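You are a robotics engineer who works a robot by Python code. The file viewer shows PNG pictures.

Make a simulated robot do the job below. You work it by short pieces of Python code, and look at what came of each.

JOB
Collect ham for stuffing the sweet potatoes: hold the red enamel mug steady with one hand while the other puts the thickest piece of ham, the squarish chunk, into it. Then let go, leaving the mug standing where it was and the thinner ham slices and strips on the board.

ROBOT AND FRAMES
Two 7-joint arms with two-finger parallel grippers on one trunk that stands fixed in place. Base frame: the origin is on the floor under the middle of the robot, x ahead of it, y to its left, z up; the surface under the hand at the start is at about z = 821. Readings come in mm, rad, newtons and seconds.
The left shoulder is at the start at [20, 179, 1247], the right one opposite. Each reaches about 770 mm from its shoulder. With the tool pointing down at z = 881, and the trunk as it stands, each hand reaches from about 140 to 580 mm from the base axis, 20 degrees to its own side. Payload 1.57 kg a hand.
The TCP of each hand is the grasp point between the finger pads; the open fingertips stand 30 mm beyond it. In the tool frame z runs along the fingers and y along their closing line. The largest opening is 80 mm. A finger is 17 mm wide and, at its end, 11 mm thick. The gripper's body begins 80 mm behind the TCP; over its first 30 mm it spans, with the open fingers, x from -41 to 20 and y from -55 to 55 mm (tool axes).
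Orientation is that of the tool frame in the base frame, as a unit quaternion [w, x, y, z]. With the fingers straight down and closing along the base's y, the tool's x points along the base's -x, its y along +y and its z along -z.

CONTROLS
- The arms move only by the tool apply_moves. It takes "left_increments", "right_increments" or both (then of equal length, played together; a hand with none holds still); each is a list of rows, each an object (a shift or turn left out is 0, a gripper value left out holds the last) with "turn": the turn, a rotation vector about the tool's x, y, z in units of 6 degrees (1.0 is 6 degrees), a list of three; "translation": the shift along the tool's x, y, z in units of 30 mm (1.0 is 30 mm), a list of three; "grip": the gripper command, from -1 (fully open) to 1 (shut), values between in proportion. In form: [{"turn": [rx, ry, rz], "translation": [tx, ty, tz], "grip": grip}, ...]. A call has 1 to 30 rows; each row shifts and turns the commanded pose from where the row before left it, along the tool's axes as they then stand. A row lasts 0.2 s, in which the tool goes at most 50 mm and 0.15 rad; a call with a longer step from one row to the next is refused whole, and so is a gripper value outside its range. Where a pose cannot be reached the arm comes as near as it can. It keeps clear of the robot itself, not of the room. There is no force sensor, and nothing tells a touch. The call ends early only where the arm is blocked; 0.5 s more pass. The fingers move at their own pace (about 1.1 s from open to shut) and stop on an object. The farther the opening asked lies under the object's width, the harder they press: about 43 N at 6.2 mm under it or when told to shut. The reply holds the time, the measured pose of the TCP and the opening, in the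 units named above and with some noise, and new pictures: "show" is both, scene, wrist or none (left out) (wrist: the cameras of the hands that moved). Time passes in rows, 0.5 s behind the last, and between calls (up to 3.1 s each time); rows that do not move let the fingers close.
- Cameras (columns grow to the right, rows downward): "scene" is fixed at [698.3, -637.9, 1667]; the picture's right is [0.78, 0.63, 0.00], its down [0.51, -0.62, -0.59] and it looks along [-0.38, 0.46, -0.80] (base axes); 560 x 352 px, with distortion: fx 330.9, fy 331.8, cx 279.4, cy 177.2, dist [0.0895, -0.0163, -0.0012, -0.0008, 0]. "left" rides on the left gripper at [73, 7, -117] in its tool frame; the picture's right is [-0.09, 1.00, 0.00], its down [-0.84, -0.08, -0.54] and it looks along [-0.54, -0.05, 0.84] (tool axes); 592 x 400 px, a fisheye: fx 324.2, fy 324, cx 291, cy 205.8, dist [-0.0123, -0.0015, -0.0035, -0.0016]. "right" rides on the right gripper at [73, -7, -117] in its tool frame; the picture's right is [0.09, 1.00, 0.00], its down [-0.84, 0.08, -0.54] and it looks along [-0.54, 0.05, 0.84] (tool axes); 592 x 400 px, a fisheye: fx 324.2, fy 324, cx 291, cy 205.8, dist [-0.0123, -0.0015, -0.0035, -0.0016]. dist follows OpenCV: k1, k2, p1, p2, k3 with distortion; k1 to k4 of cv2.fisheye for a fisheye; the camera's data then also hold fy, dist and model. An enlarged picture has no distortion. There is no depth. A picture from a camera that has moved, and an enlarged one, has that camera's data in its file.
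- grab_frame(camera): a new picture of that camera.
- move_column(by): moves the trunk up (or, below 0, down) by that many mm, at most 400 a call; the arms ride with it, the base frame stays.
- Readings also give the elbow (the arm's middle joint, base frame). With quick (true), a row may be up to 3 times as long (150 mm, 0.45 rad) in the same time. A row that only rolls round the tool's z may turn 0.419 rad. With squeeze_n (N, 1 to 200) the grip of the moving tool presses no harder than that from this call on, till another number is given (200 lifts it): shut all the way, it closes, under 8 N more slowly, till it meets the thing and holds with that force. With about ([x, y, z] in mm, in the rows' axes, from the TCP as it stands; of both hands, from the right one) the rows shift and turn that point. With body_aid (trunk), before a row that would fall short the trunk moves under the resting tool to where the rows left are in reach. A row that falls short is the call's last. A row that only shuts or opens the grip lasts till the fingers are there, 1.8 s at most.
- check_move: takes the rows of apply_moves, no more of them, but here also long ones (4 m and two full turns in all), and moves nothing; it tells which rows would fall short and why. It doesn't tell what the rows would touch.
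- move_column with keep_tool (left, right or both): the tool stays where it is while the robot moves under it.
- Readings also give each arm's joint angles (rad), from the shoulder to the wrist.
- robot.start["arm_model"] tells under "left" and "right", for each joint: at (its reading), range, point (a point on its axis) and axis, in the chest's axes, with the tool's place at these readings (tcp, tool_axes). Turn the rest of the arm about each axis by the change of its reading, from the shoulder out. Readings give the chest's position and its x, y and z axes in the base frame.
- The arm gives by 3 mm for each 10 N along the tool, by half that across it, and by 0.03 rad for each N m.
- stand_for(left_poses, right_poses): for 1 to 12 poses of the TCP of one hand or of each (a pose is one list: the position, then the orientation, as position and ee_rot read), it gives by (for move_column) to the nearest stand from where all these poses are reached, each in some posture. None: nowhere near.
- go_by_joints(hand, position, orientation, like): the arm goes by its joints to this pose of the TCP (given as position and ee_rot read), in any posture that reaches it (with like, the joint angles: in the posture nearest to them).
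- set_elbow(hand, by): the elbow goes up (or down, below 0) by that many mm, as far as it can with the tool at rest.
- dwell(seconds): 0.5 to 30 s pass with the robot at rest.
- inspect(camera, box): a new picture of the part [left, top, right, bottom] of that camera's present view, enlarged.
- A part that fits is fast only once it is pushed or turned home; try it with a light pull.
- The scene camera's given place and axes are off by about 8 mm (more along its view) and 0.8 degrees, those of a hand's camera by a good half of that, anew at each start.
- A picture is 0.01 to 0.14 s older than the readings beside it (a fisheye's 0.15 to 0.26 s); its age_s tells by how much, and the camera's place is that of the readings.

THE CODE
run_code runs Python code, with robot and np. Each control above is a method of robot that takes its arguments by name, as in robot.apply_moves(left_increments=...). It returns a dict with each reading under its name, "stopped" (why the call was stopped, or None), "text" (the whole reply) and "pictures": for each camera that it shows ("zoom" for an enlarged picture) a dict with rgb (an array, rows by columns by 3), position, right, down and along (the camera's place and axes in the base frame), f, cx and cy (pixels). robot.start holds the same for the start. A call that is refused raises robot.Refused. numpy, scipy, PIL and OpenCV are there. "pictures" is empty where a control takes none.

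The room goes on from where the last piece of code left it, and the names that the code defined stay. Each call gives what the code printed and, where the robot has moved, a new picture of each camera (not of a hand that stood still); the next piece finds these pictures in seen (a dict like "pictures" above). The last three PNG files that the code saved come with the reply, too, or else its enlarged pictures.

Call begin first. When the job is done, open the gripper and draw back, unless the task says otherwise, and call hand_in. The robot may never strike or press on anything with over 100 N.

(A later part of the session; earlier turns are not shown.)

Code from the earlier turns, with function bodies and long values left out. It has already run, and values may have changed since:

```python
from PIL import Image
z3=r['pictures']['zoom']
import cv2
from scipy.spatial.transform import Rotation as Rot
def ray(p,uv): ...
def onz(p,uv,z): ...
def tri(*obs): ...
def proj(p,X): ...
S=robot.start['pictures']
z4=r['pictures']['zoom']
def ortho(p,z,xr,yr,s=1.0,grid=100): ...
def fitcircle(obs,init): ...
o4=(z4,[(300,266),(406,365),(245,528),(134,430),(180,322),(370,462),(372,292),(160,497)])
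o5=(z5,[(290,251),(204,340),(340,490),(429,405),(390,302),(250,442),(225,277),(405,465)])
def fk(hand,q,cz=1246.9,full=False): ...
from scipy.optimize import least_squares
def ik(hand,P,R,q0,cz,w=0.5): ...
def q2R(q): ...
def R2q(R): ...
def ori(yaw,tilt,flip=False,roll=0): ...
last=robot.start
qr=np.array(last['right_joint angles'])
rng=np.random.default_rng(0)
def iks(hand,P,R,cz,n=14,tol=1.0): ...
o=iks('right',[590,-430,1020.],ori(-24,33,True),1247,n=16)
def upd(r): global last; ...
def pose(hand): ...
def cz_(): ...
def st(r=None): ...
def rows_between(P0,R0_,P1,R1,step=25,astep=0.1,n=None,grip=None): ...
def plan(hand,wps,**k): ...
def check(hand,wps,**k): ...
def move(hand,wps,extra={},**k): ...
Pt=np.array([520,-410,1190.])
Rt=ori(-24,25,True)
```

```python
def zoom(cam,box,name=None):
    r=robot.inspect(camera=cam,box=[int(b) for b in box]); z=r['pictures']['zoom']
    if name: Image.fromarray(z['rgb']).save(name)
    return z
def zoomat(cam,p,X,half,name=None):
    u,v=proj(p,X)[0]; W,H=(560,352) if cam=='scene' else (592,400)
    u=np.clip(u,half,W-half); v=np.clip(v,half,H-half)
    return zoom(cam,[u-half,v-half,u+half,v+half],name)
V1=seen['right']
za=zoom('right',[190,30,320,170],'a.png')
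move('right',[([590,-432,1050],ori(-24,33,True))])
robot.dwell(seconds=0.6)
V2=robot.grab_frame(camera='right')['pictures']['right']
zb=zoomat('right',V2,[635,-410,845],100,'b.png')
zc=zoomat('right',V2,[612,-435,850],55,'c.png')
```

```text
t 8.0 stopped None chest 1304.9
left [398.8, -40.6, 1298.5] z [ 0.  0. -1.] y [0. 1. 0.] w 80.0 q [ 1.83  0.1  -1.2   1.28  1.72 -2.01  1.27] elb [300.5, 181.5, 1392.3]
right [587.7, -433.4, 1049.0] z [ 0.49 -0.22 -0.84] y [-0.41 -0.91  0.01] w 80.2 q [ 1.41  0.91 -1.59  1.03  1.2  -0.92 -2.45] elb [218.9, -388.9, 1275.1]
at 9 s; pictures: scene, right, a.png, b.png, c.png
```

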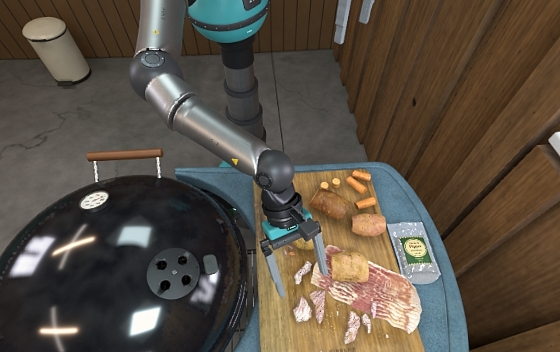

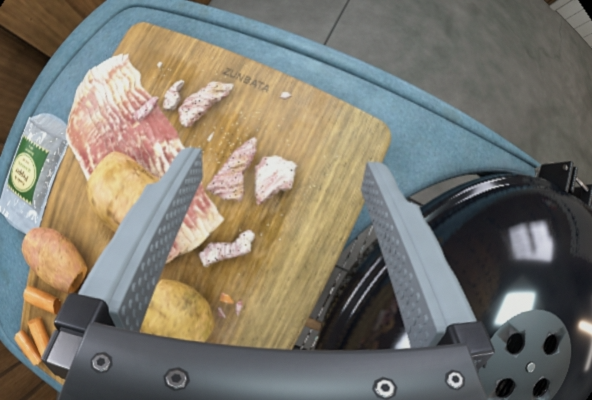

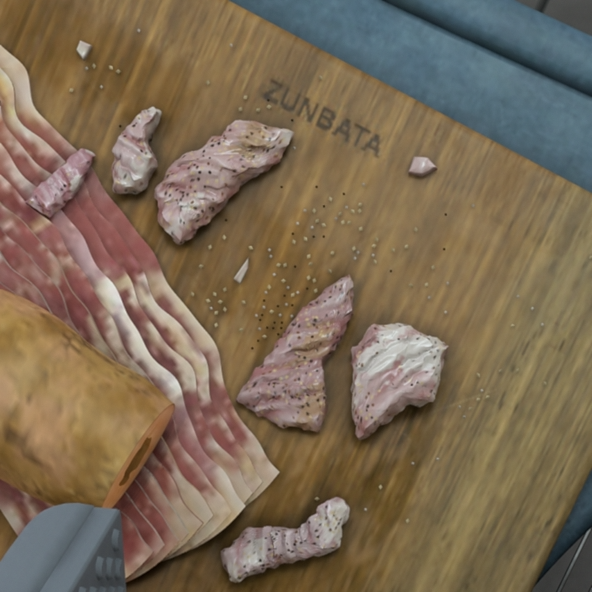

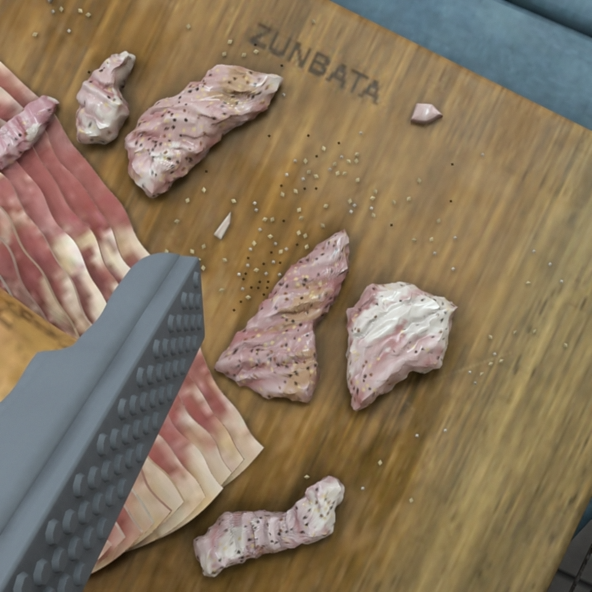

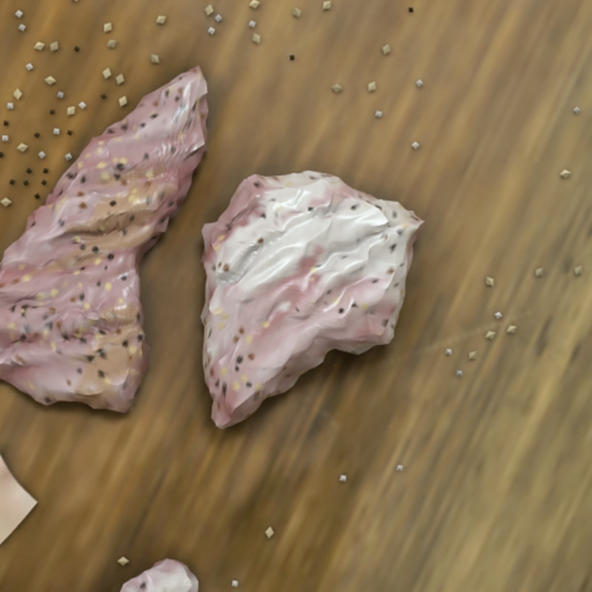

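```python
print('vent',tri((V1,(437,227)),(V2,(530,367)),(S['right'],(95,156))))
print('crumb',tri((za,(422,166)),(zb,(426,113)),(z3,(67,358))))
print('crumb2',tri((za,(241,271)),(zb,(223,226)),(z3,(244,347))))
def orthoraw(p,z,xr,yr,s):
    xs=np.arange(xr[1],xr[0],-s); ys=np.arange(yr[1],yr[0],-s)
    X,Y=np.meshgrid(xs,ys,indexing='ij')
    P=np.stack([X.ravel(),Y.ravel(),np.full(X.size,z)],1)
    uv=proj(p,P).reshape(len(xs),len(ys),2).astype(np.float32)
    return cv2.remap(np.ascontiguousarray(p['rgb']),uv[...,0].copy(),uv[...,1].copy(),cv2.INTER_CUBIC),uv
# lid silhouettes
for nm,p,pts in (('V1',V1,[(296,250),(330,165),(400,125),(470,116),(540,170),(560,240),(530,320)]),):
    for z in (860,900): print(z,[onz(p,uv,z)[:2].round() for uv in pts])
a=orthoraw(za,840,(520,780),(-520,-300),0.5)[0]; b=orthoraw(zb,840,(520,780),(-520,-300),0.5)[0]; c=orthoraw(z3,840,(520,780),(-520,-300),0.5)[0]
Image.fromarray(np.hstack([a,b,c])).save('a.png')
```

```text
vent (array([ 389.4, -584. , 1005.2]), [4.2, 3.4, 6.0])
crumb (array([ 705.6, -484.1,  827.5]), [3.6, 3.6, 6.0])
crumb2 (array([ 687.2, -388.1,  830.6]), [3.6, 4.1, 6.3])
860 [array([ 390., -390.]), array([ 506., -489.]), array([ 534., -629.]), array([ 512., -778.]), array([ 359., -938.]), array([ 174., -982.]), array([   5., -863.])]
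900 [array([ 401., -391.]), array([ 509., -483.]), array([ 534., -612.]), array([ 514., -750.]), array([ 372., -898.]), array([ 201., -938.]), array([  45., -829.])]
at 9 s; pictures: a.png
```

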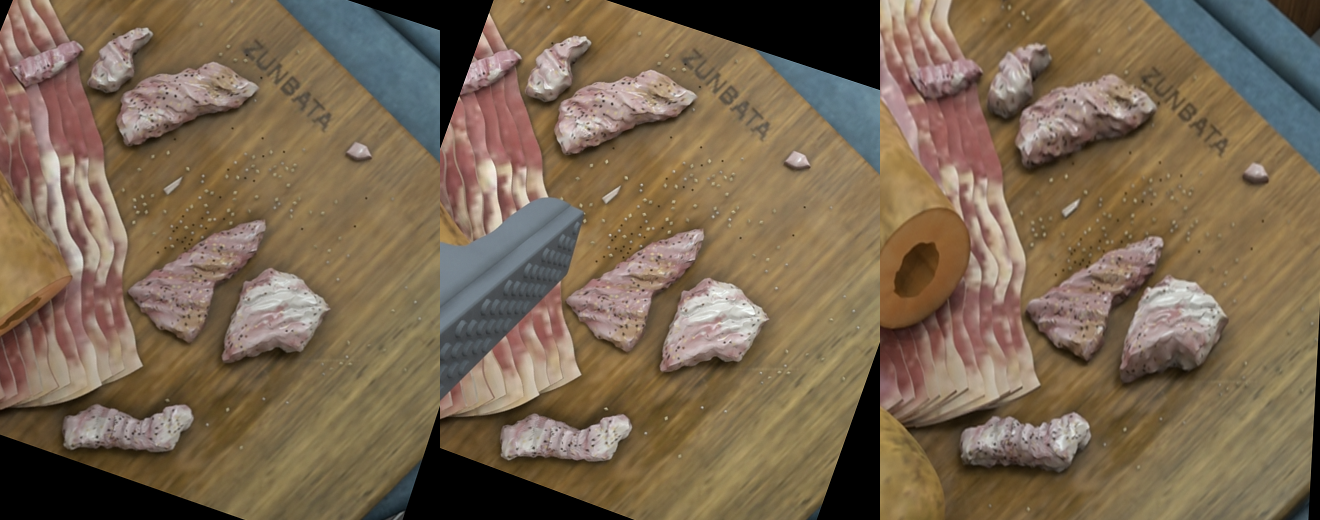

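```python
views=[za,zb,z3]
upd(robot.move_column(by=-90)); st()
C=[625,-425,840]
for P,R in (([560,-430,990],ori(-60,20,True)),([555,-400,990],ori(5,15,True)),([520,-390,1000],ori(-24,5,True)),([600,-436,940],ori(-24,35,True))):
    r=robot.check_move(right_increments=plan('right',[(P,R)])); print(r['text'])
    if 'every row' not in r['text']: continue
    move('right',[(P,R)],step=20,astep=0.08); upd(robot.dwell(seconds=0.6))
    V=robot.grab_frame(camera='right')['pictures']['right']
    views.append(zoomat('right',V,C,125))
ims=[orthoraw(v,840,(520,780),(-520,-300),0.7)[0] for v in views[3:]]
Image.fromarray(np.hstack(ims)).save('a.png')
```

```text
t 10.2 stopped None chest 1217.2
left [398.6, -41.7, 1210.2] z [ 0. -0. -1.] y [0. 1. 0.] w 80.0 q [ 1.83  0.1  -1.2   1.28  1.72 -2.01  1.27] elb [298.4, 179.5, 1302.5]
right [587.5, -433.6, 959.9] z [ 0.49 -0.22 -0.84] y [-0.41 -0.91  0.  ] w 80.2 q [ 1.43  0.91 -1.63  1.03  1.22 -0.91 -2.44] elb [218.2, -394.4, 1188.6]
every row is in reach
t 12.5 stopped None chest 1217.1
left [397.9, -42.4, 1210.5] z [ 0.  0. -1.] y [0. 1. 0.] w 80.0 q [ 1.83  0.1  -1.2   1.28  1.72 -2.01  1.27] elb [303.6, 181.2, 1298.3]
right [560.2, -430.4, 990.3] z [ 0.18 -0.3  -0.94] y [-0.87 -0.5  -0.  ] w 80.2 q [ 1.51  0.74 -1.58  0.81  1.26 -1.35 -1.99] elb [254.6, -356.7, 1201.2]
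right hand would fall short: row 11, 12 (row 11: joint 7 at its end (1 is at the shoulder); short by 2.0 mm and 0.07 rad; another posture of the arm reaches the last pose; with body_aid the robot looks for a place from which the rows are in reach)
every row is in reach
t 15.3 stopped None chest 1225.9
left [398.2, -42.1, 1210.3] z [ 0.  0. -1.] y [0. 1. 0.] w 80.0 q [ 1.81  0.1  -1.21  1.31  1.72 -2.    1.28] elb [300.8, 182.6, 1304.5]
right [519.7, -390.8, 999.6] z [ 0.08 -0.03 -1.  ] y [-0.4  -0.92 -0.  ] w 80.2 q [ 1.49  0.85 -1.48  0.95  1.47 -1.49 -2.63] elb [231.4, -379.3, 1211.0]
every row is in reach
t 17.7 stopped None chest 1221.5
left [398.3, -41.9, 1210.3] z [ 0.  0. -1.] y [0. 1. 0.] w 80.0 q [ 1.82  0.1  -1.21  1.3   1.72 -2.    1.27] elb [301.7, 179.6, 1302.7]
right [599.9, -432.1, 938.4] z [ 0.52 -0.24 -0.82] y [-0.41 -0.91  0.  ] w 80.2 q [ 1.28  0.85 -1.45  0.95  1.09 -0.87 -2.45] elb [226.2, -381.7, 1161.3]
at 18 s; pictures: scene, right, left, a.png
```

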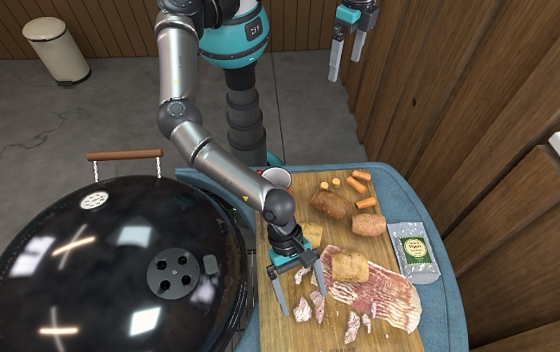

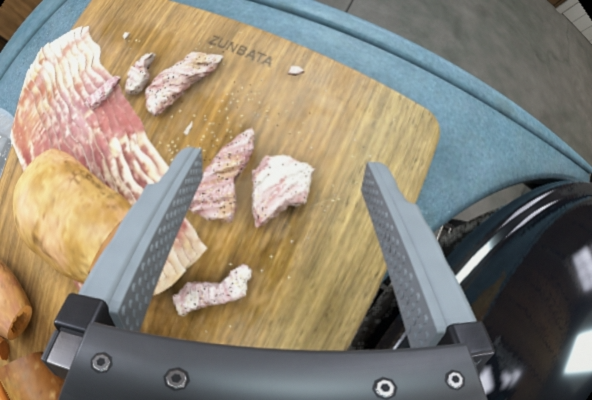

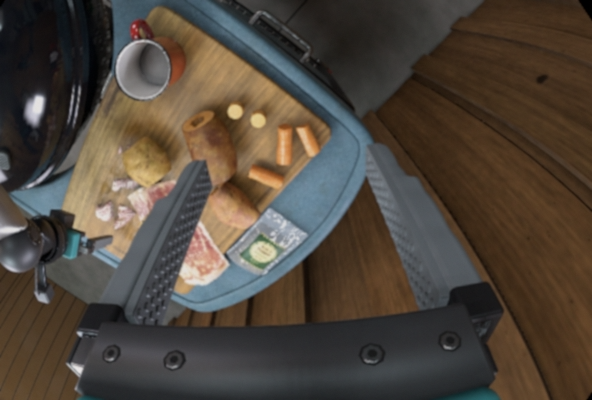

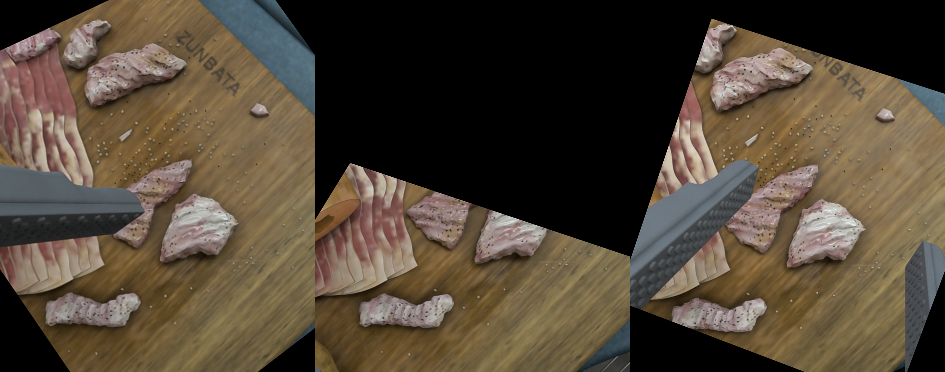

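```python
def corr(p,c):
    B=np.array([p['right'],p['down'],p['along']],float).T
    B2=B@Rot.from_rotvec(c[3:6]).as_matrix()
    q=dict(p); q['position']=np.array(p['position'],float)+B@c[:3]; q['right'],q['down'],q['along']=B2.T
    return q
sift=cv2.SIFT_create(contrastThreshold=0.01)
def feats(v,z,xr,yr,s):
    im,uv=orthoraw(v,z,xr,yr,s); g=cv2.cvtColor(im,cv2.COLOR_RGB2GRAY)
    mask=cv2.erode((im.sum(2)>0).astype(np.uint8),np.ones((9,9),np.uint8))
    k,d=sift.detectAndCompute(g,mask)
    pts=np.array([kk.pt for kk in k]); XY=np.stack([xr[1]-pts[:,1]*s,yr[1]-pts[:,0]*s,np.full(len(pts),z)],1)
    return XY,proj(v,XY),d
def matches(views,z,xr,yr,s,maxd=20):
    F=[feats(v,z,xr,yr,s) for v in views]; M=[]
    for i in range(len(views)):
        for j in range(i+1,len(views)):
            m=cv2.BFMatcher().knnMatch(F[i][2],F[j][2],k=2)
            g=[a for a,b in m if a.distance<0.7*b.distance and np.linalg.norm(F[i][0][a.queryIdx]-F[j][0][a.trainIdx])<maxd]
            if len(g)>5: M.append((i,j,np.array([F[i][1][a.queryIdx] for a in g]),np.array([F[j][1][a.trainIdx] for a in g])))
    return M
def rays(p,uv):
    d=((uv[:,0]-p['cx'])/p['f'])[:,None]*p['right']+((uv[:,1]-p['cy'])/p['f'])[:,None]*p['down']+p['along']
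    return np.array(p['position']),d/np.linalg.norm(d,axis=1)[:,None]
def tri2(pa,ua,pb,ub):
    o1,d1=rays(pa,ua);o2,d2=rays(pb,ub); n=np.cross(d1,d2); nn=np.linalg.norm(n,axis=1)
    e=(n@(o2-o1))/nn; t=np.einsum('ij,ij->i',np.cross(o2-o1,d2),n)/nn**2
    return o1+d1*t[:,None],e,nn
M=matches(views,840,(500,790),(-540,-290),0.3)
print([(i,j,len(a)) for i,j,a,b in M])
def isboard(v,uv):
    c=v['rgb'][np.clip(uv[:,1].astype(int),0,591),np.clip(uv[:,0].astype(int),0,591)].astype(float)
    bl=cv2.medianBlur(np.ascontiguousarray(v['rgb']),21)[np.clip(uv[:,1].astype(int),0,591),np.clip(uv[:,0].astype(int),0,591)].astype(float)
    return (bl[:,2]<0.62*bl[:,0])&(bl[:,1]>0.68*bl[:,0])
BM=[isboard(views[i],a)&isboard(views[j],b) for i,j,a,b in M]
def res(x):
    c=np.r_[x[:3],x[3:6]/200]; out=[x[:3]/4*0.3,x[3:6]/200/0.008*0.3]
    vs=[corr(corr(v,c),np.r_[x[7+6*k:10+6*k],x[10+6*k:13+6*k]/200]) for k,v in enumerate(views)]
    out.append(x[7:]/0.3*0.3*3)
    for (i,j,a,b),bm in zip(M,BM):
        X,e,nn=tri2(vs[i],a,vs[j],b); out.append(e)
        o1,d1=rays(vs[i],a[bm]);o2,d2=rays(vs[j],b[bm])
        out.append(((o1+d1*((x[6]-o1[2])/d1[:,2])[:,None])-(o2+d2*((x[6]-o2[2])/d2[:,2])[:,None]))[:,:2].ravel())
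    return np.concatenate(out)
s=least_squares(res,np.r_[np.zeros(6),838,np.zeros(6*len(views))],loss='soft_l1',f_scale=0.3)
print(s.x[:7],s.x[7:].reshape(-1,6),np.median(np.abs(s.fun)))
cR=np.r_[s.x[:3],s.x[3:6]/200]; zB=s.x[6]
vs=[corr(corr(v,cR),np.r_[s.x[7+6*k:10+6*k],s.x[10+6*k:13+6*k]/200]) for k,v in enumerate(views)]
PT=[]
for (i,j,a,b) in M:
    X,e,nn=tri2(vs[i],a,vs[j],b); PT.append(X[(np.abs(e)<0.5)&(nn>0.15)])
PT=np.vstack(PT)
im=orthoraw(vs[0],zB+10,(520,780),(-520,-300),0.28)[0]
done=[]
for X in PT:
    if X[2]-zB>3 and all(np.hypot(*(X-d)[:2])>6 for d in done):
        done.append(X); u,v=int((-300-X[1])/.28),int((780-X[0])/.28)
        cv2.circle(im,(u,v),2,(0,255,0),-1); cv2.putText(im,'%d'%(X[2]-zB),(u+2,v),0,0.4,(0,0,255),1)
Image.fromarray(im).save('a.png')
```

```text
[(0, 1, 1909), (0, 2, 456), (0, 3, 1355), (0, 4, 670), (0, 5, 1095), (1, 2, 372), (1, 3, 1520), (1, 4, 732), (1, 5, 1464), (2, 3, 458), (2, 4, 250), (2, 5, 271), (3, 4, 565), (3, 5, 1269), (4, 5, 570)]
[  4.    58.51   1.79  -1.8    0.39   0.31 998.28] [[ -8.87 -38.03  98.1   -0.01  -0.18   0.01]
 [ -3.92  -0.2    1.46   0.12  -0.    -0.09]
 [ -0.04  -0.05  87.34   0.    -0.05  -0.17]
 [ 20.91   1.23 -13.31  -0.16   0.06   0.2 ]
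 [  0.04   0.04  -0.62  -0.     0.17  -0.04]
 [  1.62   0.43 -51.75  -0.09   0.12   0.24]] 0.045794457739440644
at 18 s; pictures: a.png
```

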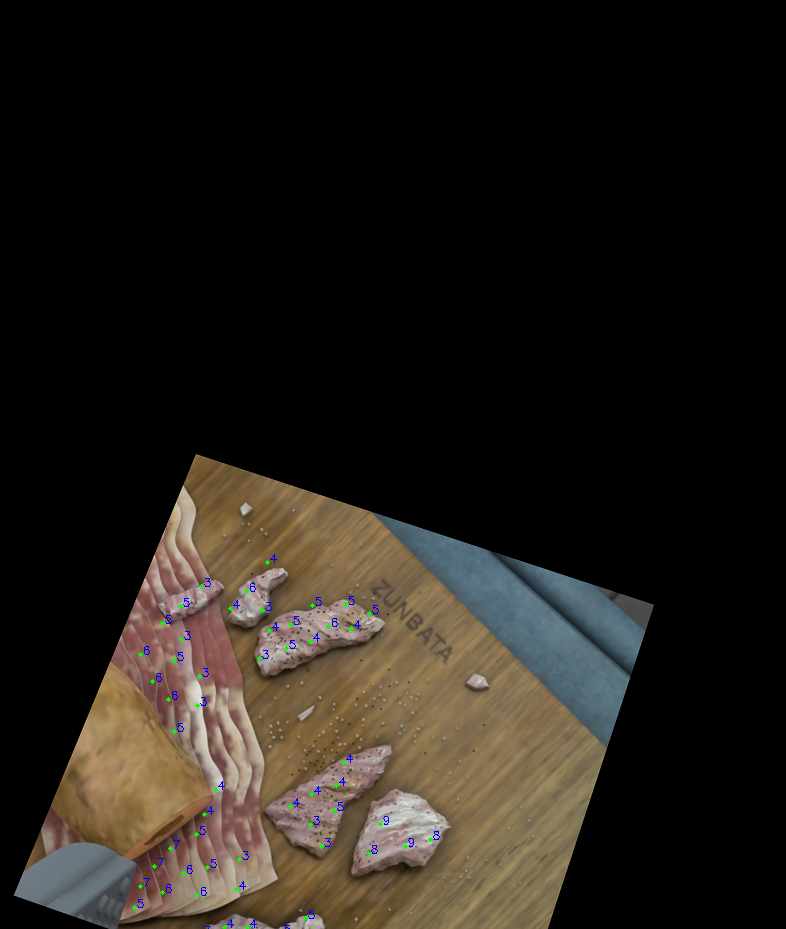

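```python
def calib(views,M,BM,z0,sub=150):
    idx=[rng.permutation(len(a))[:sub] for i,j,a,b in M]
    def rb(e): return np.sign(e)*np.sqrt(2*np.log1p(e**2/2))
    def mk(x):
        c=np.r_[x[:3],x[3:6]/200]
        return c,[corr(corr(v,c),np.r_[x[7+6*k:10+6*k],x[10+6*k:13+6*k]/200]) for k,v in enumerate(views)]
    def res(x,sg):
        c,vs=mk(x); out=[x[:3]/3,x[3:6]/200/0.006,x[7:]/0.35]
        for (i,j,a,b),bm,ix in zip(M,BM,idx):
            a,b,bm=a[ix],b[ix],bm[ix]
            X,e,nn=tri2(vs[i],a,vs[j],b)
            rg=(vs[i]['position'][2]+vs[j]['position'][2])/2-x[6]
            out.append(rb(e/rg/sg))
            o1,d1=rays(vs[i],a[bm]);o2,d2=rays(vs[j],b[bm])
            out.append(rb(((o1+d1*((x[6]-o1[2])/d1[:,2])[:,None])-(o2+d2*((x[6]-o2[2])/d2[:,2])[:,None]))[:,:2].ravel()/rg/sg))
        return np.concatenate(out)
    x=np.r_[np.zeros(6),z0,np.zeros(6*len(views))]
    for sg in (0.02,0.004,0.0012):
        s=least_squares(res,x,args=(sg,)); x=s.x
    cov=np.linalg.inv(s.jac.T@s.jac)
    print('mount',x[:6],'z',x[6],'sd',np.sqrt(np.diag(cov))[:7]); print(x[7:].reshape(-1,6),np.median(np.abs(s.fun)))
    c,vs=mk(x); return c,x[6],vs
cR,zB,vs=calib(views,M,BM,838)
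PT=[]
for (i,j,a,b) in M:
    X,e,nn=tri2(vs[i],a,vs[j],b); PT.append(X[(np.abs(e)<0.4)&(nn>0.15)])
PT=np.vstack(PT)
im=orthoraw(vs[0],zB+10,(520,780),(-520,-300),0.28)[0]
done=[]
for X in PT:
    if X[2]-zB>3 and all(np.hypot(*(X-d)[:2])>6 for d in done):
        done.append(X); u,v=int((-300-X[1])/.28),int((780-X[0])/.28)
        cv2.circle(im,(u,v),2,(0,255,0),-1); cv2.putText(im,'%d'%(X[2]-zB),(u+2,v),0,0.4,(0,0,255),1)
Image.fromarray(im).save('a.png')
```

```text
mount [ 2.94 -1.94  3.52 -2.07  0.96 -0.49] z 838.4290550608873 sd [0.55 0.45 1.03 0.21 0.27 0.56 1.12]
[[-0.03  0.18 -0.08 -0.4  -0.03  0.  ]
 [ 0.04 -0.11 -0.61  0.08 -0.12 -0.22]
 [-0.02 -0.14  0.35  0.48 -0.18 -0.15]
 [-0.04 -0.05  0.46 -0.1   0.24  0.19]
 [-0.09  0.11 -0.17 -0.25  0.16  0.02]
 [ 0.19 -0.02  0.1   0.01  0.01  0.11]] 0.23017503584998208
at 18 s; pictures: a.png
```

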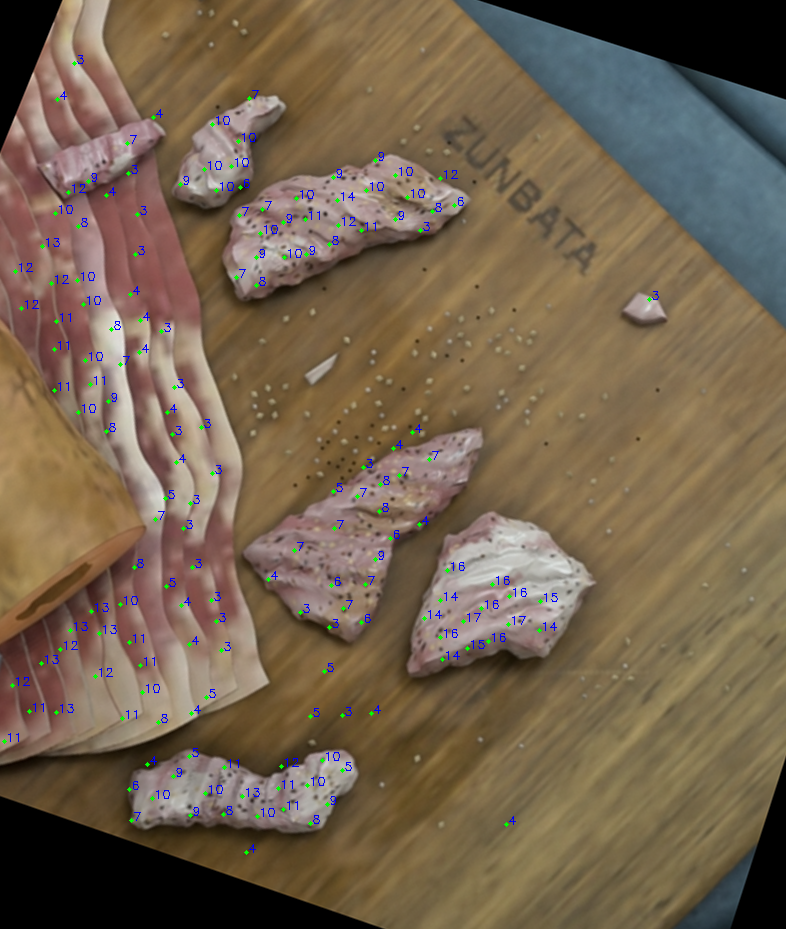

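```python
upd(robot.move_column(by=-100,keep_tool='right')); st()
yaw=-20; Rg=ori(yaw,28,True)
u=np.array([np.cos(np.radians(yaw)),np.sin(np.radians(yaw)),0]); vv=np.array([-u[1],u[0],0])
def px(a,b): return np.array([780-b*.28,-300-a*.28,zB+10])
Lc,Rc=px(436,578),px(570,622); G=(Lc+Rc)/2; print(Lc,Rc,G)
Pg=G-12*u; Pg[2]=zB+2+30*np.cos(np.radians(28))+8.5*np.sin(np.radians(28)); print(Pg)
check('right',[(Pg+[0,0,35],Rg),(Pg,Rg)])
move('right',[(Pg+[0,0,35],Rg)],step=12,grip=-0.15); upd(robot.dwell(seconds=0.8)); st()
def tip_pts(hand,w,zt=30):
    P,R=pose(hand); out=[]
    for sy in(-1,1):
        out.append([P+R@np.array([x,sy*y,zt]) for x,y in((8.5,w/2),(8.5,w/2+11),(-8.5,w/2+11),(-8.5,w/2))])
    return np.array(out)
def draw(z,polys,name,cols=((0,255,0),)):
    im=np.ascontiguousarray(z['rgb']).copy()
    for k,pl in enumerate(polys): cv2.polylines(im,[proj(z,pl).round().astype(np.int32)],True,cols[k%len(cols)],1)
    Image.fromarray(im).save(name)
V=robot.grab_frame(camera='right')['pictures']['right']
zh=corr(zoomat('right',V,G,130),cR)
T=tip_pts('right',last['right_grip_width']); P,R=pose('right')
draw(zh,[T[0],T[1],T[0]+Pg-P,T[1]+Pg-P],'a.png',((0,255,0),(0,255,0),(0,0,255),(0,0,255)))
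zs=zoom('scene',[250,250,350,340],'b.png')
```

```text
t 20.4 stopped None chest 1122.7
left [398.3, -41.8, 1110.4] z [ 0.  0. -1.] y [0. 1. 0.] w 80.0 q [ 1.81  0.1  -1.2   1.3   1.71 -2.01  1.27] elb [303.4, 178.5, 1203.6]
right [599.7, -432.1, 938.5] z [ 0.52 -0.24 -0.82] y [-0.41 -0.91  0.  ] w 80.2 q [ 1.46  0.91 -1.41  1.06  1.12 -1.09 -2.5 ] elb [219.6, -389.8, 1105.8]
[ 618.16 -422.08  848.43] [ 605.84 -459.6   848.43] [ 612.   -440.84  848.43]
[ 600.72 -436.74  870.91]
every row is in reach
t 21.5 stopped None chest 1122.8
left [398.1, -42.1, 1110.2] z [ 0.  0. -1.] y [0. 1. 0.] w 80.0 q [ 1.81  0.1  -1.2   1.3   1.71 -2.01  1.27] elb [303.4, 178.5, 1203.6]
right [600.6, -437.5, 904.4] z [ 0.44 -0.15 -0.88] y [-0.34 -0.94 -0.01] w 46.3 q [ 1.42  0.81 -1.38  0.8   1.28 -1.1  -2.77] elb [240.1, -369.6, 1097.0]
t 22.3 stopped None chest 1122.8
left [398.3, -42.0, 1110.1] z [ 0.  0. -1.] y [0. 1. 0.] w 80.0 q [ 1.81  0.1  -1.2   1.3   1.71 -2.01  1.27] elb [303.4, 178.5, 1203.6]
right [600.7, -437.6, 904.5] z [ 0.44 -0.16 -0.88] y [-0.34 -0.94 -0.01] w 46.3 q [ 1.42  0.81 -1.38  0.8   1.27 -1.1  -2.77] elb [240.1, -369.6, 1097.0]
at 22 s; pictures: scene, right, left, a.png, b.png
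```

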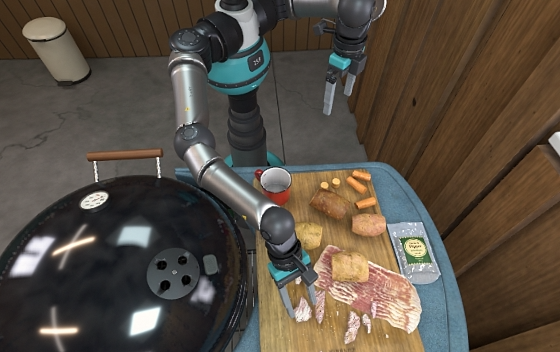

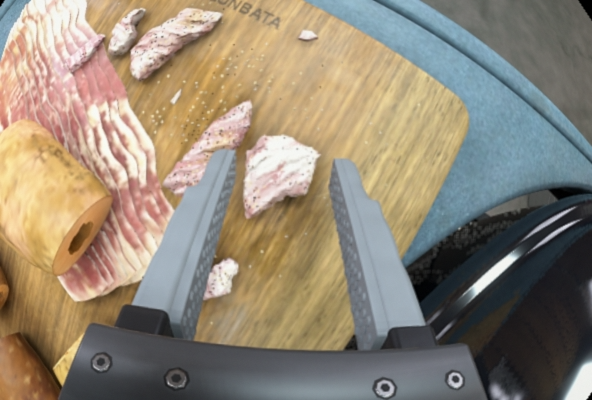

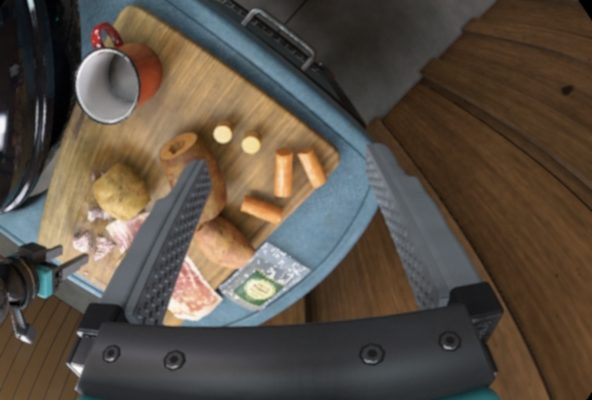

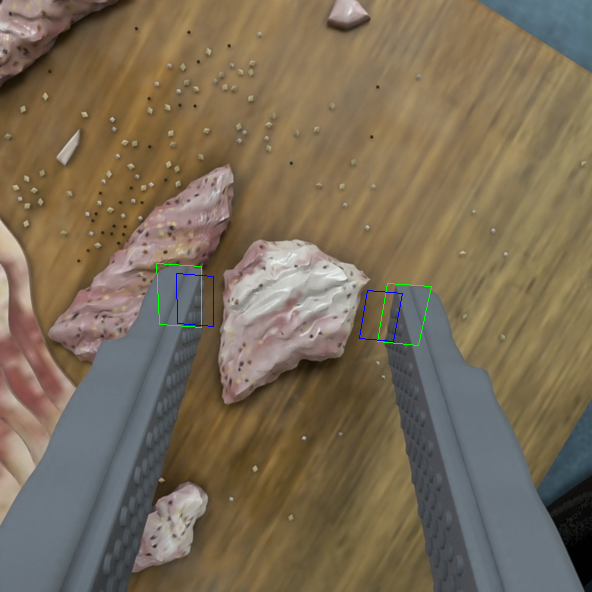

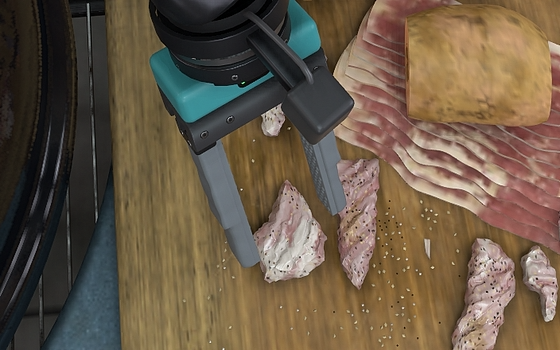

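```python
Pg2=Pg+0.6*(-vv)-1*u
move('right',[(Pg2+[0,0,10],Rg)],step=6); upd(robot.dwell(seconds=0.5)); st()
V=robot.grab_frame(camera='right')['pictures']['right']
zh=corr(zoomat('right',V,G,90),cR)
T=tip_pts('right',last['right_grip_width']); P,R=pose('right'); print(T[:,:,2])
draw(zh,[T[0]+Pg2-P,T[1]+Pg2-P],'a.png',((0,0,255),))
zs=zoom('scene',[275,280,335,330],'b.png')
```

```text
t 23.4 stopped None chest 1122.7
left [398.3, -42.0, 1110.0] z [ 0.  0. -1.] y [0. 1. 0.] w 80.0 q [ 1.81  0.1  -1.2   1.3   1.71 -2.01  1.27] elb [303.4, 178.5, 1203.6]
right [598.8, -436.5, 881.3] z [ 0.44 -0.17 -0.88] y [-0.34 -0.94  0.01] w 46.3 q [ 1.38  0.8  -1.38  0.79  1.26 -1.05 -2.76] elb [240.1, -366.1, 1086.3]
t 23.9 stopped None chest 1122.8
left [398.3, -41.9, 1110.0] z [ 0.  0. -1.] y [0. 1. 0.] w 80.0 q [ 1.81  0.1  -1.2   1.3   1.71 -2.01  1.27] elb [303.4, 178.5, 1203.6]
right [598.6, -436.6, 881.4] z [ 0.44 -0.17 -0.88] y [-0.34 -0.94  0.01] w 46.3 q [ 1.38  0.8  -1.38  0.79  1.26 -1.05 -2.76] elb [240.1, -366.1, 1086.3]
[[858.72 858.63 850.64 850.73]
 [859.12 859.21 851.22 851.12]]
at 24 s; pictures: scene, right, a.png, b.png
```

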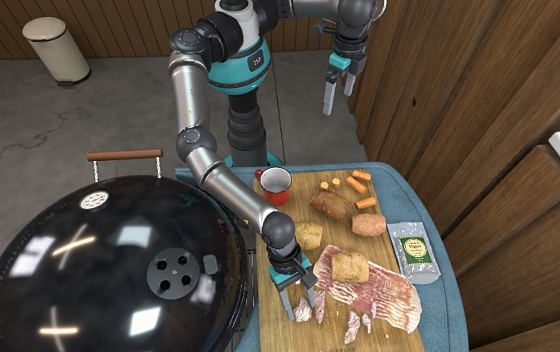

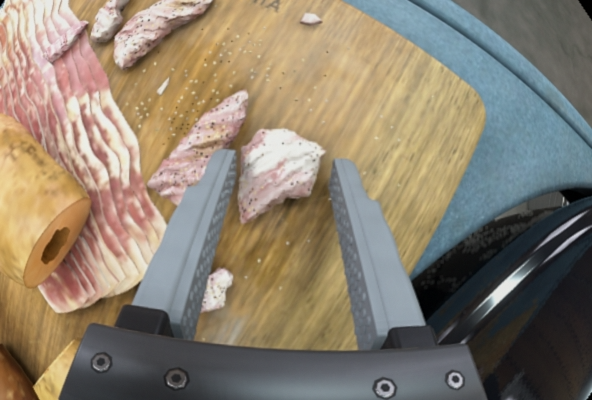

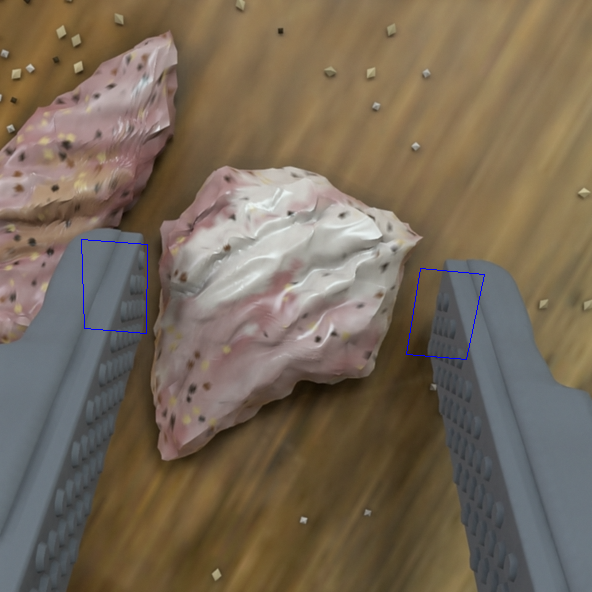

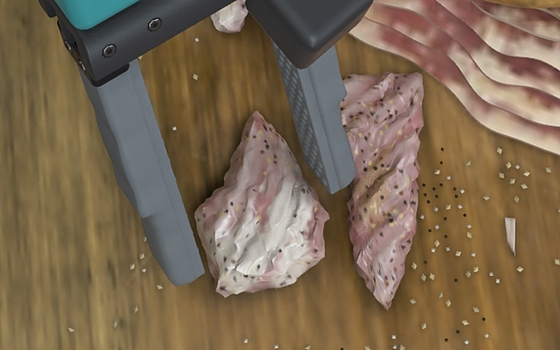

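```python
move('right',[(Pg2,Rg)],step=4); upd(robot.dwell(seconds=0.5)); st()
zs=zoom('scene',[275,280,335,330],'a.png')
upd(robot.apply_moves(right_increments=[{'grip':1}]+[{}]*4,squeeze_n=10)); st()
V=robot.grab_frame(camera='right')['pictures']['right']
zg=corr(zoomat('right',V,G,90,'b.png'),cR)
zs=zoom('scene',[275,280,335,330],'c.png')
```

```text
t 25.0 stopped None chest 1122.8
left [398.2, -42.0, 1110.1] z [ 0.  0. -1.] y [0. 1. 0.] w 80.0 q [ 1.81  0.1  -1.2   1.3   1.71 -2.01  1.27] elb [303.4, 178.5, 1203.6]
right [600.4, -438.2, 870.8] z [ 0.44 -0.16 -0.88] y [-0.34 -0.94 -0.  ] w 46.3 q [ 1.36  0.78 -1.37  0.75  1.27 -1.03 -2.79] elb [242.5, -365.3, 1081.9]
t 25.7 stopped None chest 1122.8
left [398.3, -42.0, 1110.0] z [ 0.  0. -1.] y [0. 1. 0.] w 80.0 q [ 1.81  0.1  -1.2   1.3   1.71 -2.01  1.27] elb [303.4, 178.5, 1203.6]
right [600.5, -438.0, 870.6] z [ 0.44 -0.16 -0.88] y [-0.34 -0.94 -0.  ] w 46.3 q [ 1.36  0.78 -1.37  0.75  1.27 -1.03 -2.79] elb [242.5, -365.3, 1081.9]
t 29.8 stopped None chest 1122.8
left [398.3, -42.0, 1110.0] z [ 0.  0. -1.] y [0. 1. 0.] w 80.0 q [ 1.81  0.1  -1.2   1.3   1.71 -2.01  1.27] elb [303.4, 178.5, 1203.6]
right [600.4, -438.0, 871.2] z [ 0.44 -0.16 -0.88] y [-0.34 -0.94 -0.  ] w 22.9 q [ 1.36  0.79 -1.37  0.75  1.27 -1.03 -2.78] elb [245.5, -363.6, 1082.9]
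at 32 s; pictures: scene, right, a.png, b.png, c.png
```

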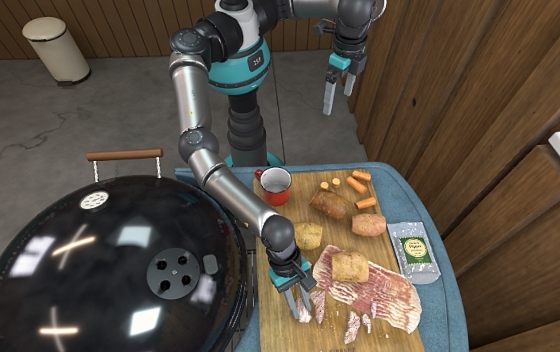

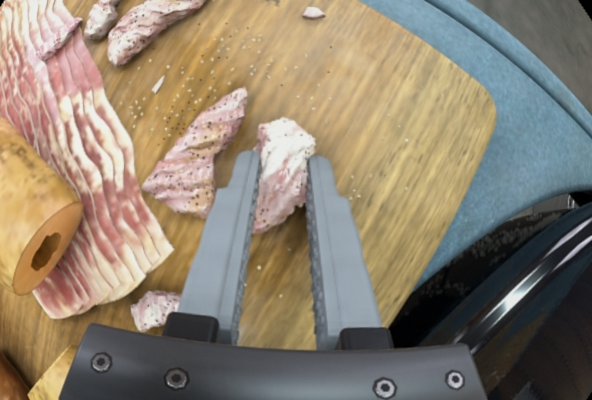

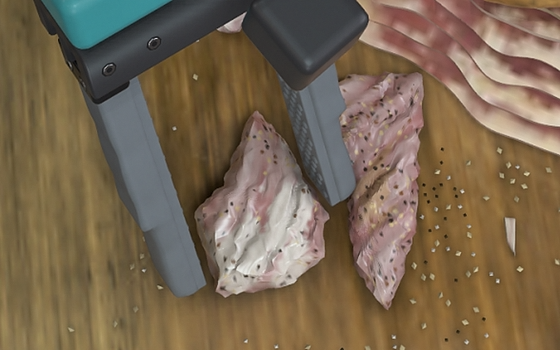

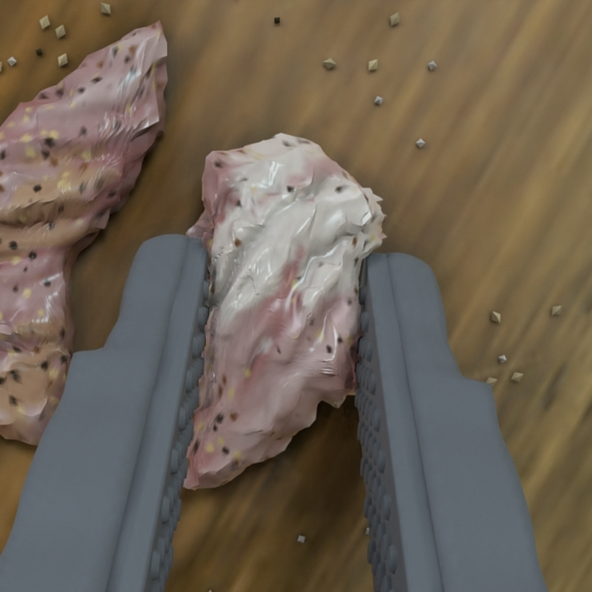

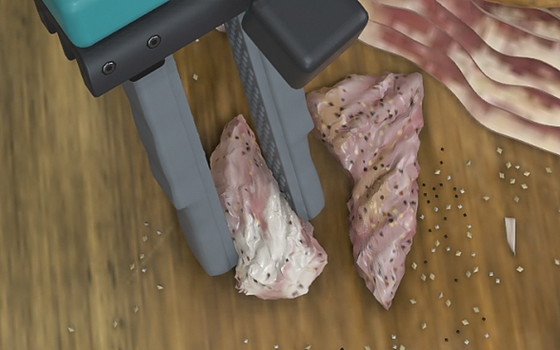

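```python
upd(robot.apply_moves(right_increments=[{'grip':0.3}]+[{}]*3)); st()
zoom('right',[190,90,370,270],'a.png')
P,R=pose('right')
move('right',[(P+[0,0,25],Rg)],step=5); upd(robot.dwell(seconds=1.0)); st()
zoom('right',[190,90,370,270],'b.png')
zs=zoom('scene',[275,280,335,330],'c.png')
```

```text
t 37.0 stopped None chest 1122.8
left [398.3, -42.0, 1110.0] z [ 0.  0. -1.] y [0. 1. 0.] w 80.0 q [ 1.81  0.1  -1.2   1.3   1.71 -2.01  1.27] elb [303.4, 178.5, 1203.6]
right [600.4, -437.9, 870.7] z [ 0.44 -0.16 -0.88] y [-0.34 -0.94 -0.  ] w 26.5 q [ 1.36  0.79 -1.37  0.75  1.27 -1.03 -2.78] elb [241.1, -366.0, 1080.0]
t 39.2 stopped None chest 1122.7
left [398.3, -42.0, 1110.0] z [ 0.  0. -1.] y [0. 1. 0.] w 80.0 q [ 1.81  0.1  -1.2   1.3   1.71 -2.01  1.27] elb [303.4, 178.5, 1203.6]
right [599.9, -438.7, 896.7] z [ 0.44 -0.16 -0.88] y [-0.34 -0.94 -0.  ] w 27.8 q [ 1.4   0.81 -1.36  0.8   1.26 -1.09 -2.77] elb [238.4, -371.9, 1091.7]
t 40.5 stopped None chest 1122.7
left [398.3, -42.0, 1110.0] z [ 0.  0. -1.] y [0. 1. 0.] w 80.0 q [ 1.81  0.1  -1.2   1.3   1.71 -2.01  1.27] elb [303.4, 178.5, 1203.6]
right [599.9, -438.5, 896.8] z [ 0.44 -0.16 -0.88] y [-0.34 -0.94 -0.  ] w 27.8 q [ 1.4   0.81 -1.36  0.79  1.26 -1.09 -2.77] elb [238.4, -371.9, 1091.7]
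at 42 s; pictures: scene, right, a.png, b.png, c.png
```

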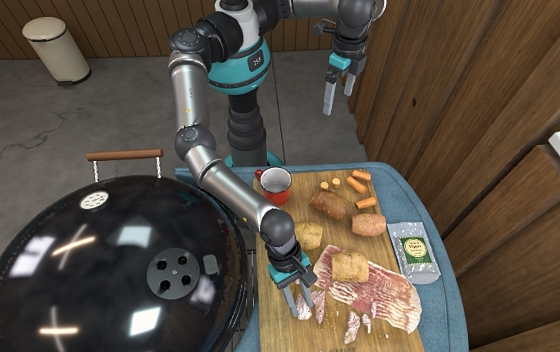

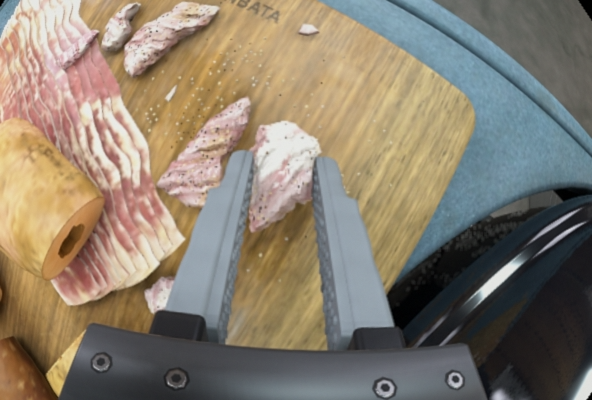

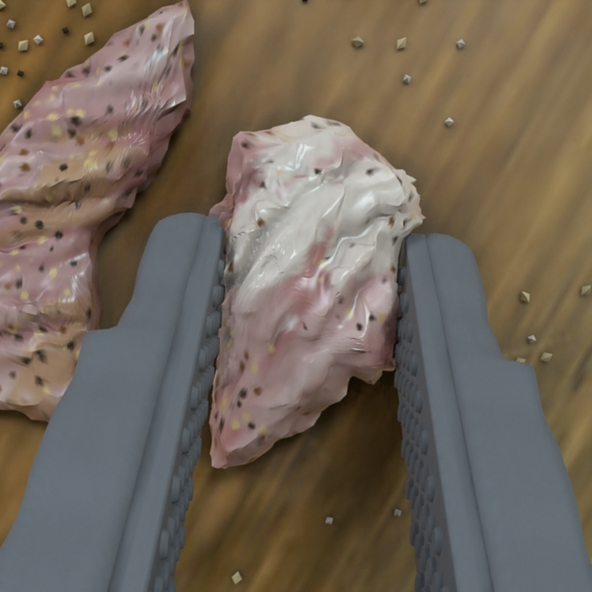

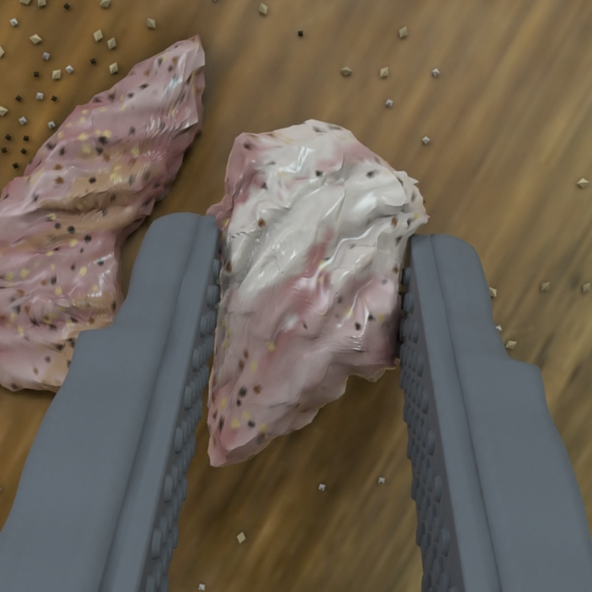

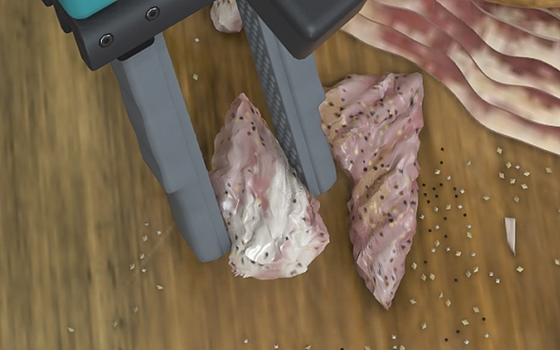

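```python
move('right',[([585,-432,930],Rg),([535,-405,945],ori(-30,15,True))],step=12,astep=0.05)
upd(robot.move_column(by=110,keep_tool='right')); st()
upd(robot.dwell(seconds=0.5))
zoom('right',[190,90,370,270],'a.png')
VR=robot.grab_frame(camera='right')['pictures']['right']
zm=corr(zoomat('right',VR,[345,-236,890],60,'b.png'),cR)
VL=robot.grab_frame(camera='left')['pictures']['left']
zl0=zoomat('left',VL,[345,-236,890],70,'c.png')
```

```text
t 48.3 stopped None chest 1129.9
left [398.0, -42.0, 1110.0] z [ 0.  0. -1.] y [0. 1. 0.] w 80.0 q [ 1.8   0.11 -1.21  1.32  1.71 -1.99  1.28] elb [303.0, 182.1, 1206.6]
right [536.9, -402.6, 944.3] z [ 0.22 -0.14 -0.97] y [-0.5  -0.87  0.01] w 27.8 q [ 1.49  0.91 -1.35  1.1   1.28 -1.48 -2.45] elb [219.9, -393.6, 1122.1]
t 50.7 stopped None chest 1241.5
left [400.3, -41.4, 1220.5] z [ 0. -0. -1.] y [0. 1. 0.] w 80.0 q [ 1.8   0.11 -1.21  1.32  1.71 -2.    1.28] elb [304.9, 181.6, 1313.2]
right [537.3, -403.0, 943.8] z [ 0.22 -0.14 -0.97] y [-0.5  -0.87  0.01] w 27.8 q [ 1.28  0.87 -1.39  1.02  1.25 -1.24 -2.44] elb [219.8, -385.5, 1182.6]
at 54 s; pictures: scene, right, left, a.png, b.png, c.png
```

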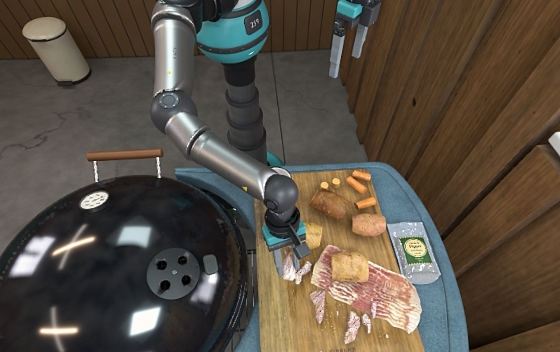

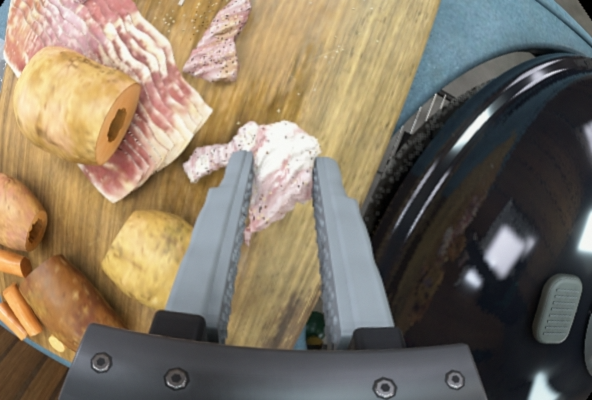

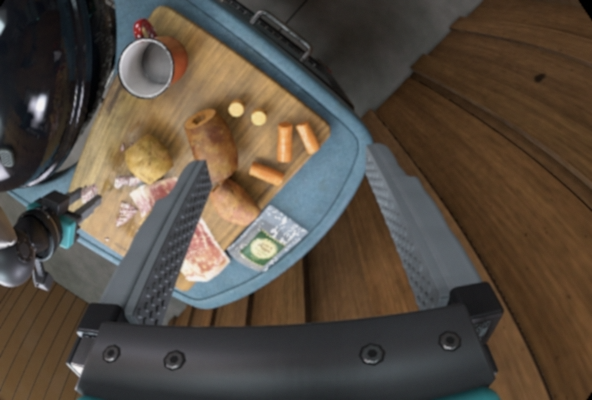

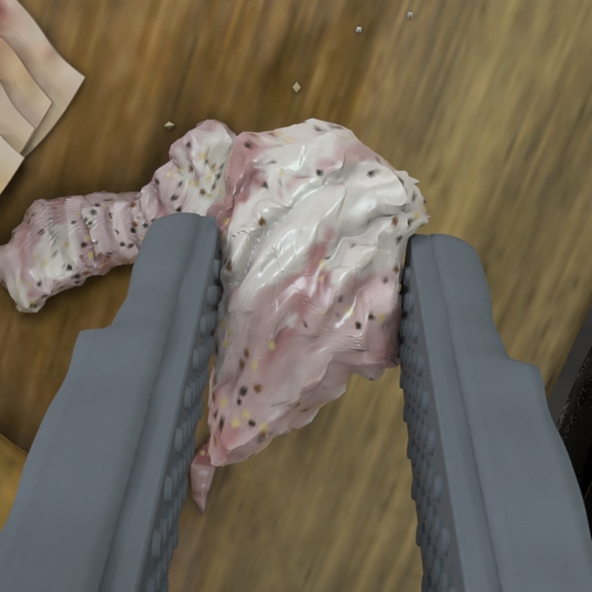

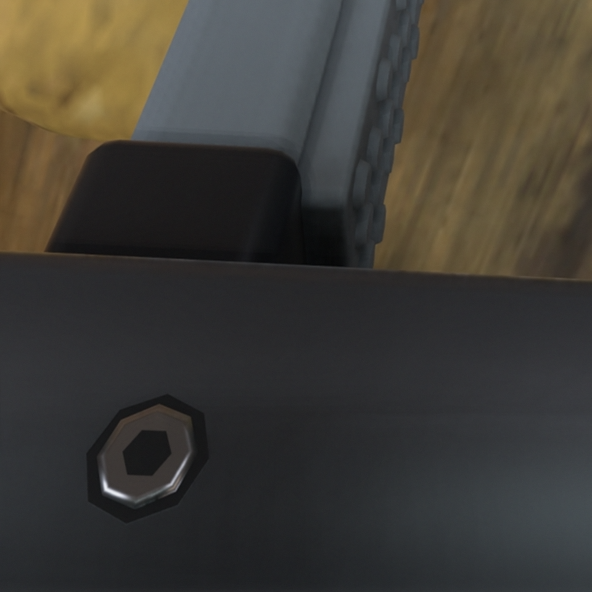

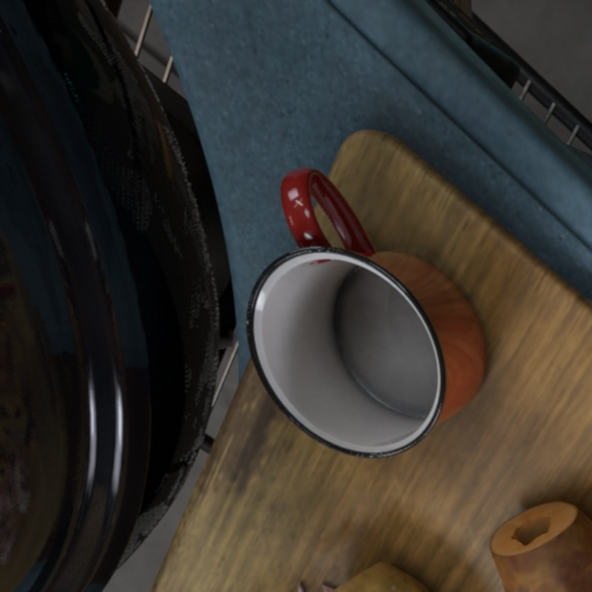

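```python
def oriL(yaw,tilt,lean): return ori(yaw,tilt)@Rot.from_euler('x',lean,degrees=True).as_matrix()
print(oriL(0,35,10))
H=np.array([298,-238,900.])
for tilt in (25,40):
  for lean in (4,7,10,14):
    R=oriL(0,tilt,lean); P=H-18*R[:,2]
    print(tilt,lean,P,'wrist',P-210*R[:,2])
    check('left',[([340,-120,1090],oriL(0,10,15)),([275,-195,1000],oriL(0,tilt,15)),(P-45*R[:,2],R),(P,R)],step=40,astep=0.14)
print(fitcircle([(corr(z4,cR),o4[1]),o5],[353,-232,920,42]))
```

```text
[[-0.82  0.1   0.56]
 [ 0.    0.98 -0.17]
 [-0.57 -0.14 -0.81]]
25 4 [ 290.41 -236.74  916.27] wrist [ 201.88 -222.1  1106.13]
every row is in reach
25 7 [ 290.45 -235.81  916.19] wrist [ 202.36 -210.21 1105.1 ]
every row is in reach
25 10 [ 290.51 -234.87  916.07] wrist [ 203.11 -198.41 1103.5 ]
every row is in reach
25 14 [ 290.62 -233.65  915.83] wrist [ 204.51 -182.84 1100.5 ]
every row is in reach
40 4 [ 286.46 -236.74  913.76] wrist [ 151.8  -222.1  1074.23]
left hand would fall short: row 11 (row 11: the arm would meet the robot's body; short by 16.0 mm and 0.052 rad; no clear posture reaches the last pose from here; it does with the tool turned by [-0.209, 0.0, -0.175] rad about the base axes; with body_aid the robot looks for a place from which the rows are in reach)
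40 7 [ 286.52 -235.81  913.69] wrist [ 152.54 -210.21 1073.36]
left hand would fall short: row 11 (row 11: the arm would meet the robot's body; short by 7.0 mm and 0.017 rad; the last pose is in reach with the trunk moved by -50.0 mm; with body_aid the robot looks for a place from which the rows are in reach)
40 10 [ 286.61 -234.87  913.58] wrist [ 153.67 -198.41 1072.  ]
every row is in reach
40 14 [ 286.77 -233.65  913.38] wrist [ 155.8  -182.84 1069.47]
every row is in reach
(array([ 356.68, -234.35,  919.47,   43.79]), np.float64(0.5210236495493606))
at 60 s; pictures: scene
```

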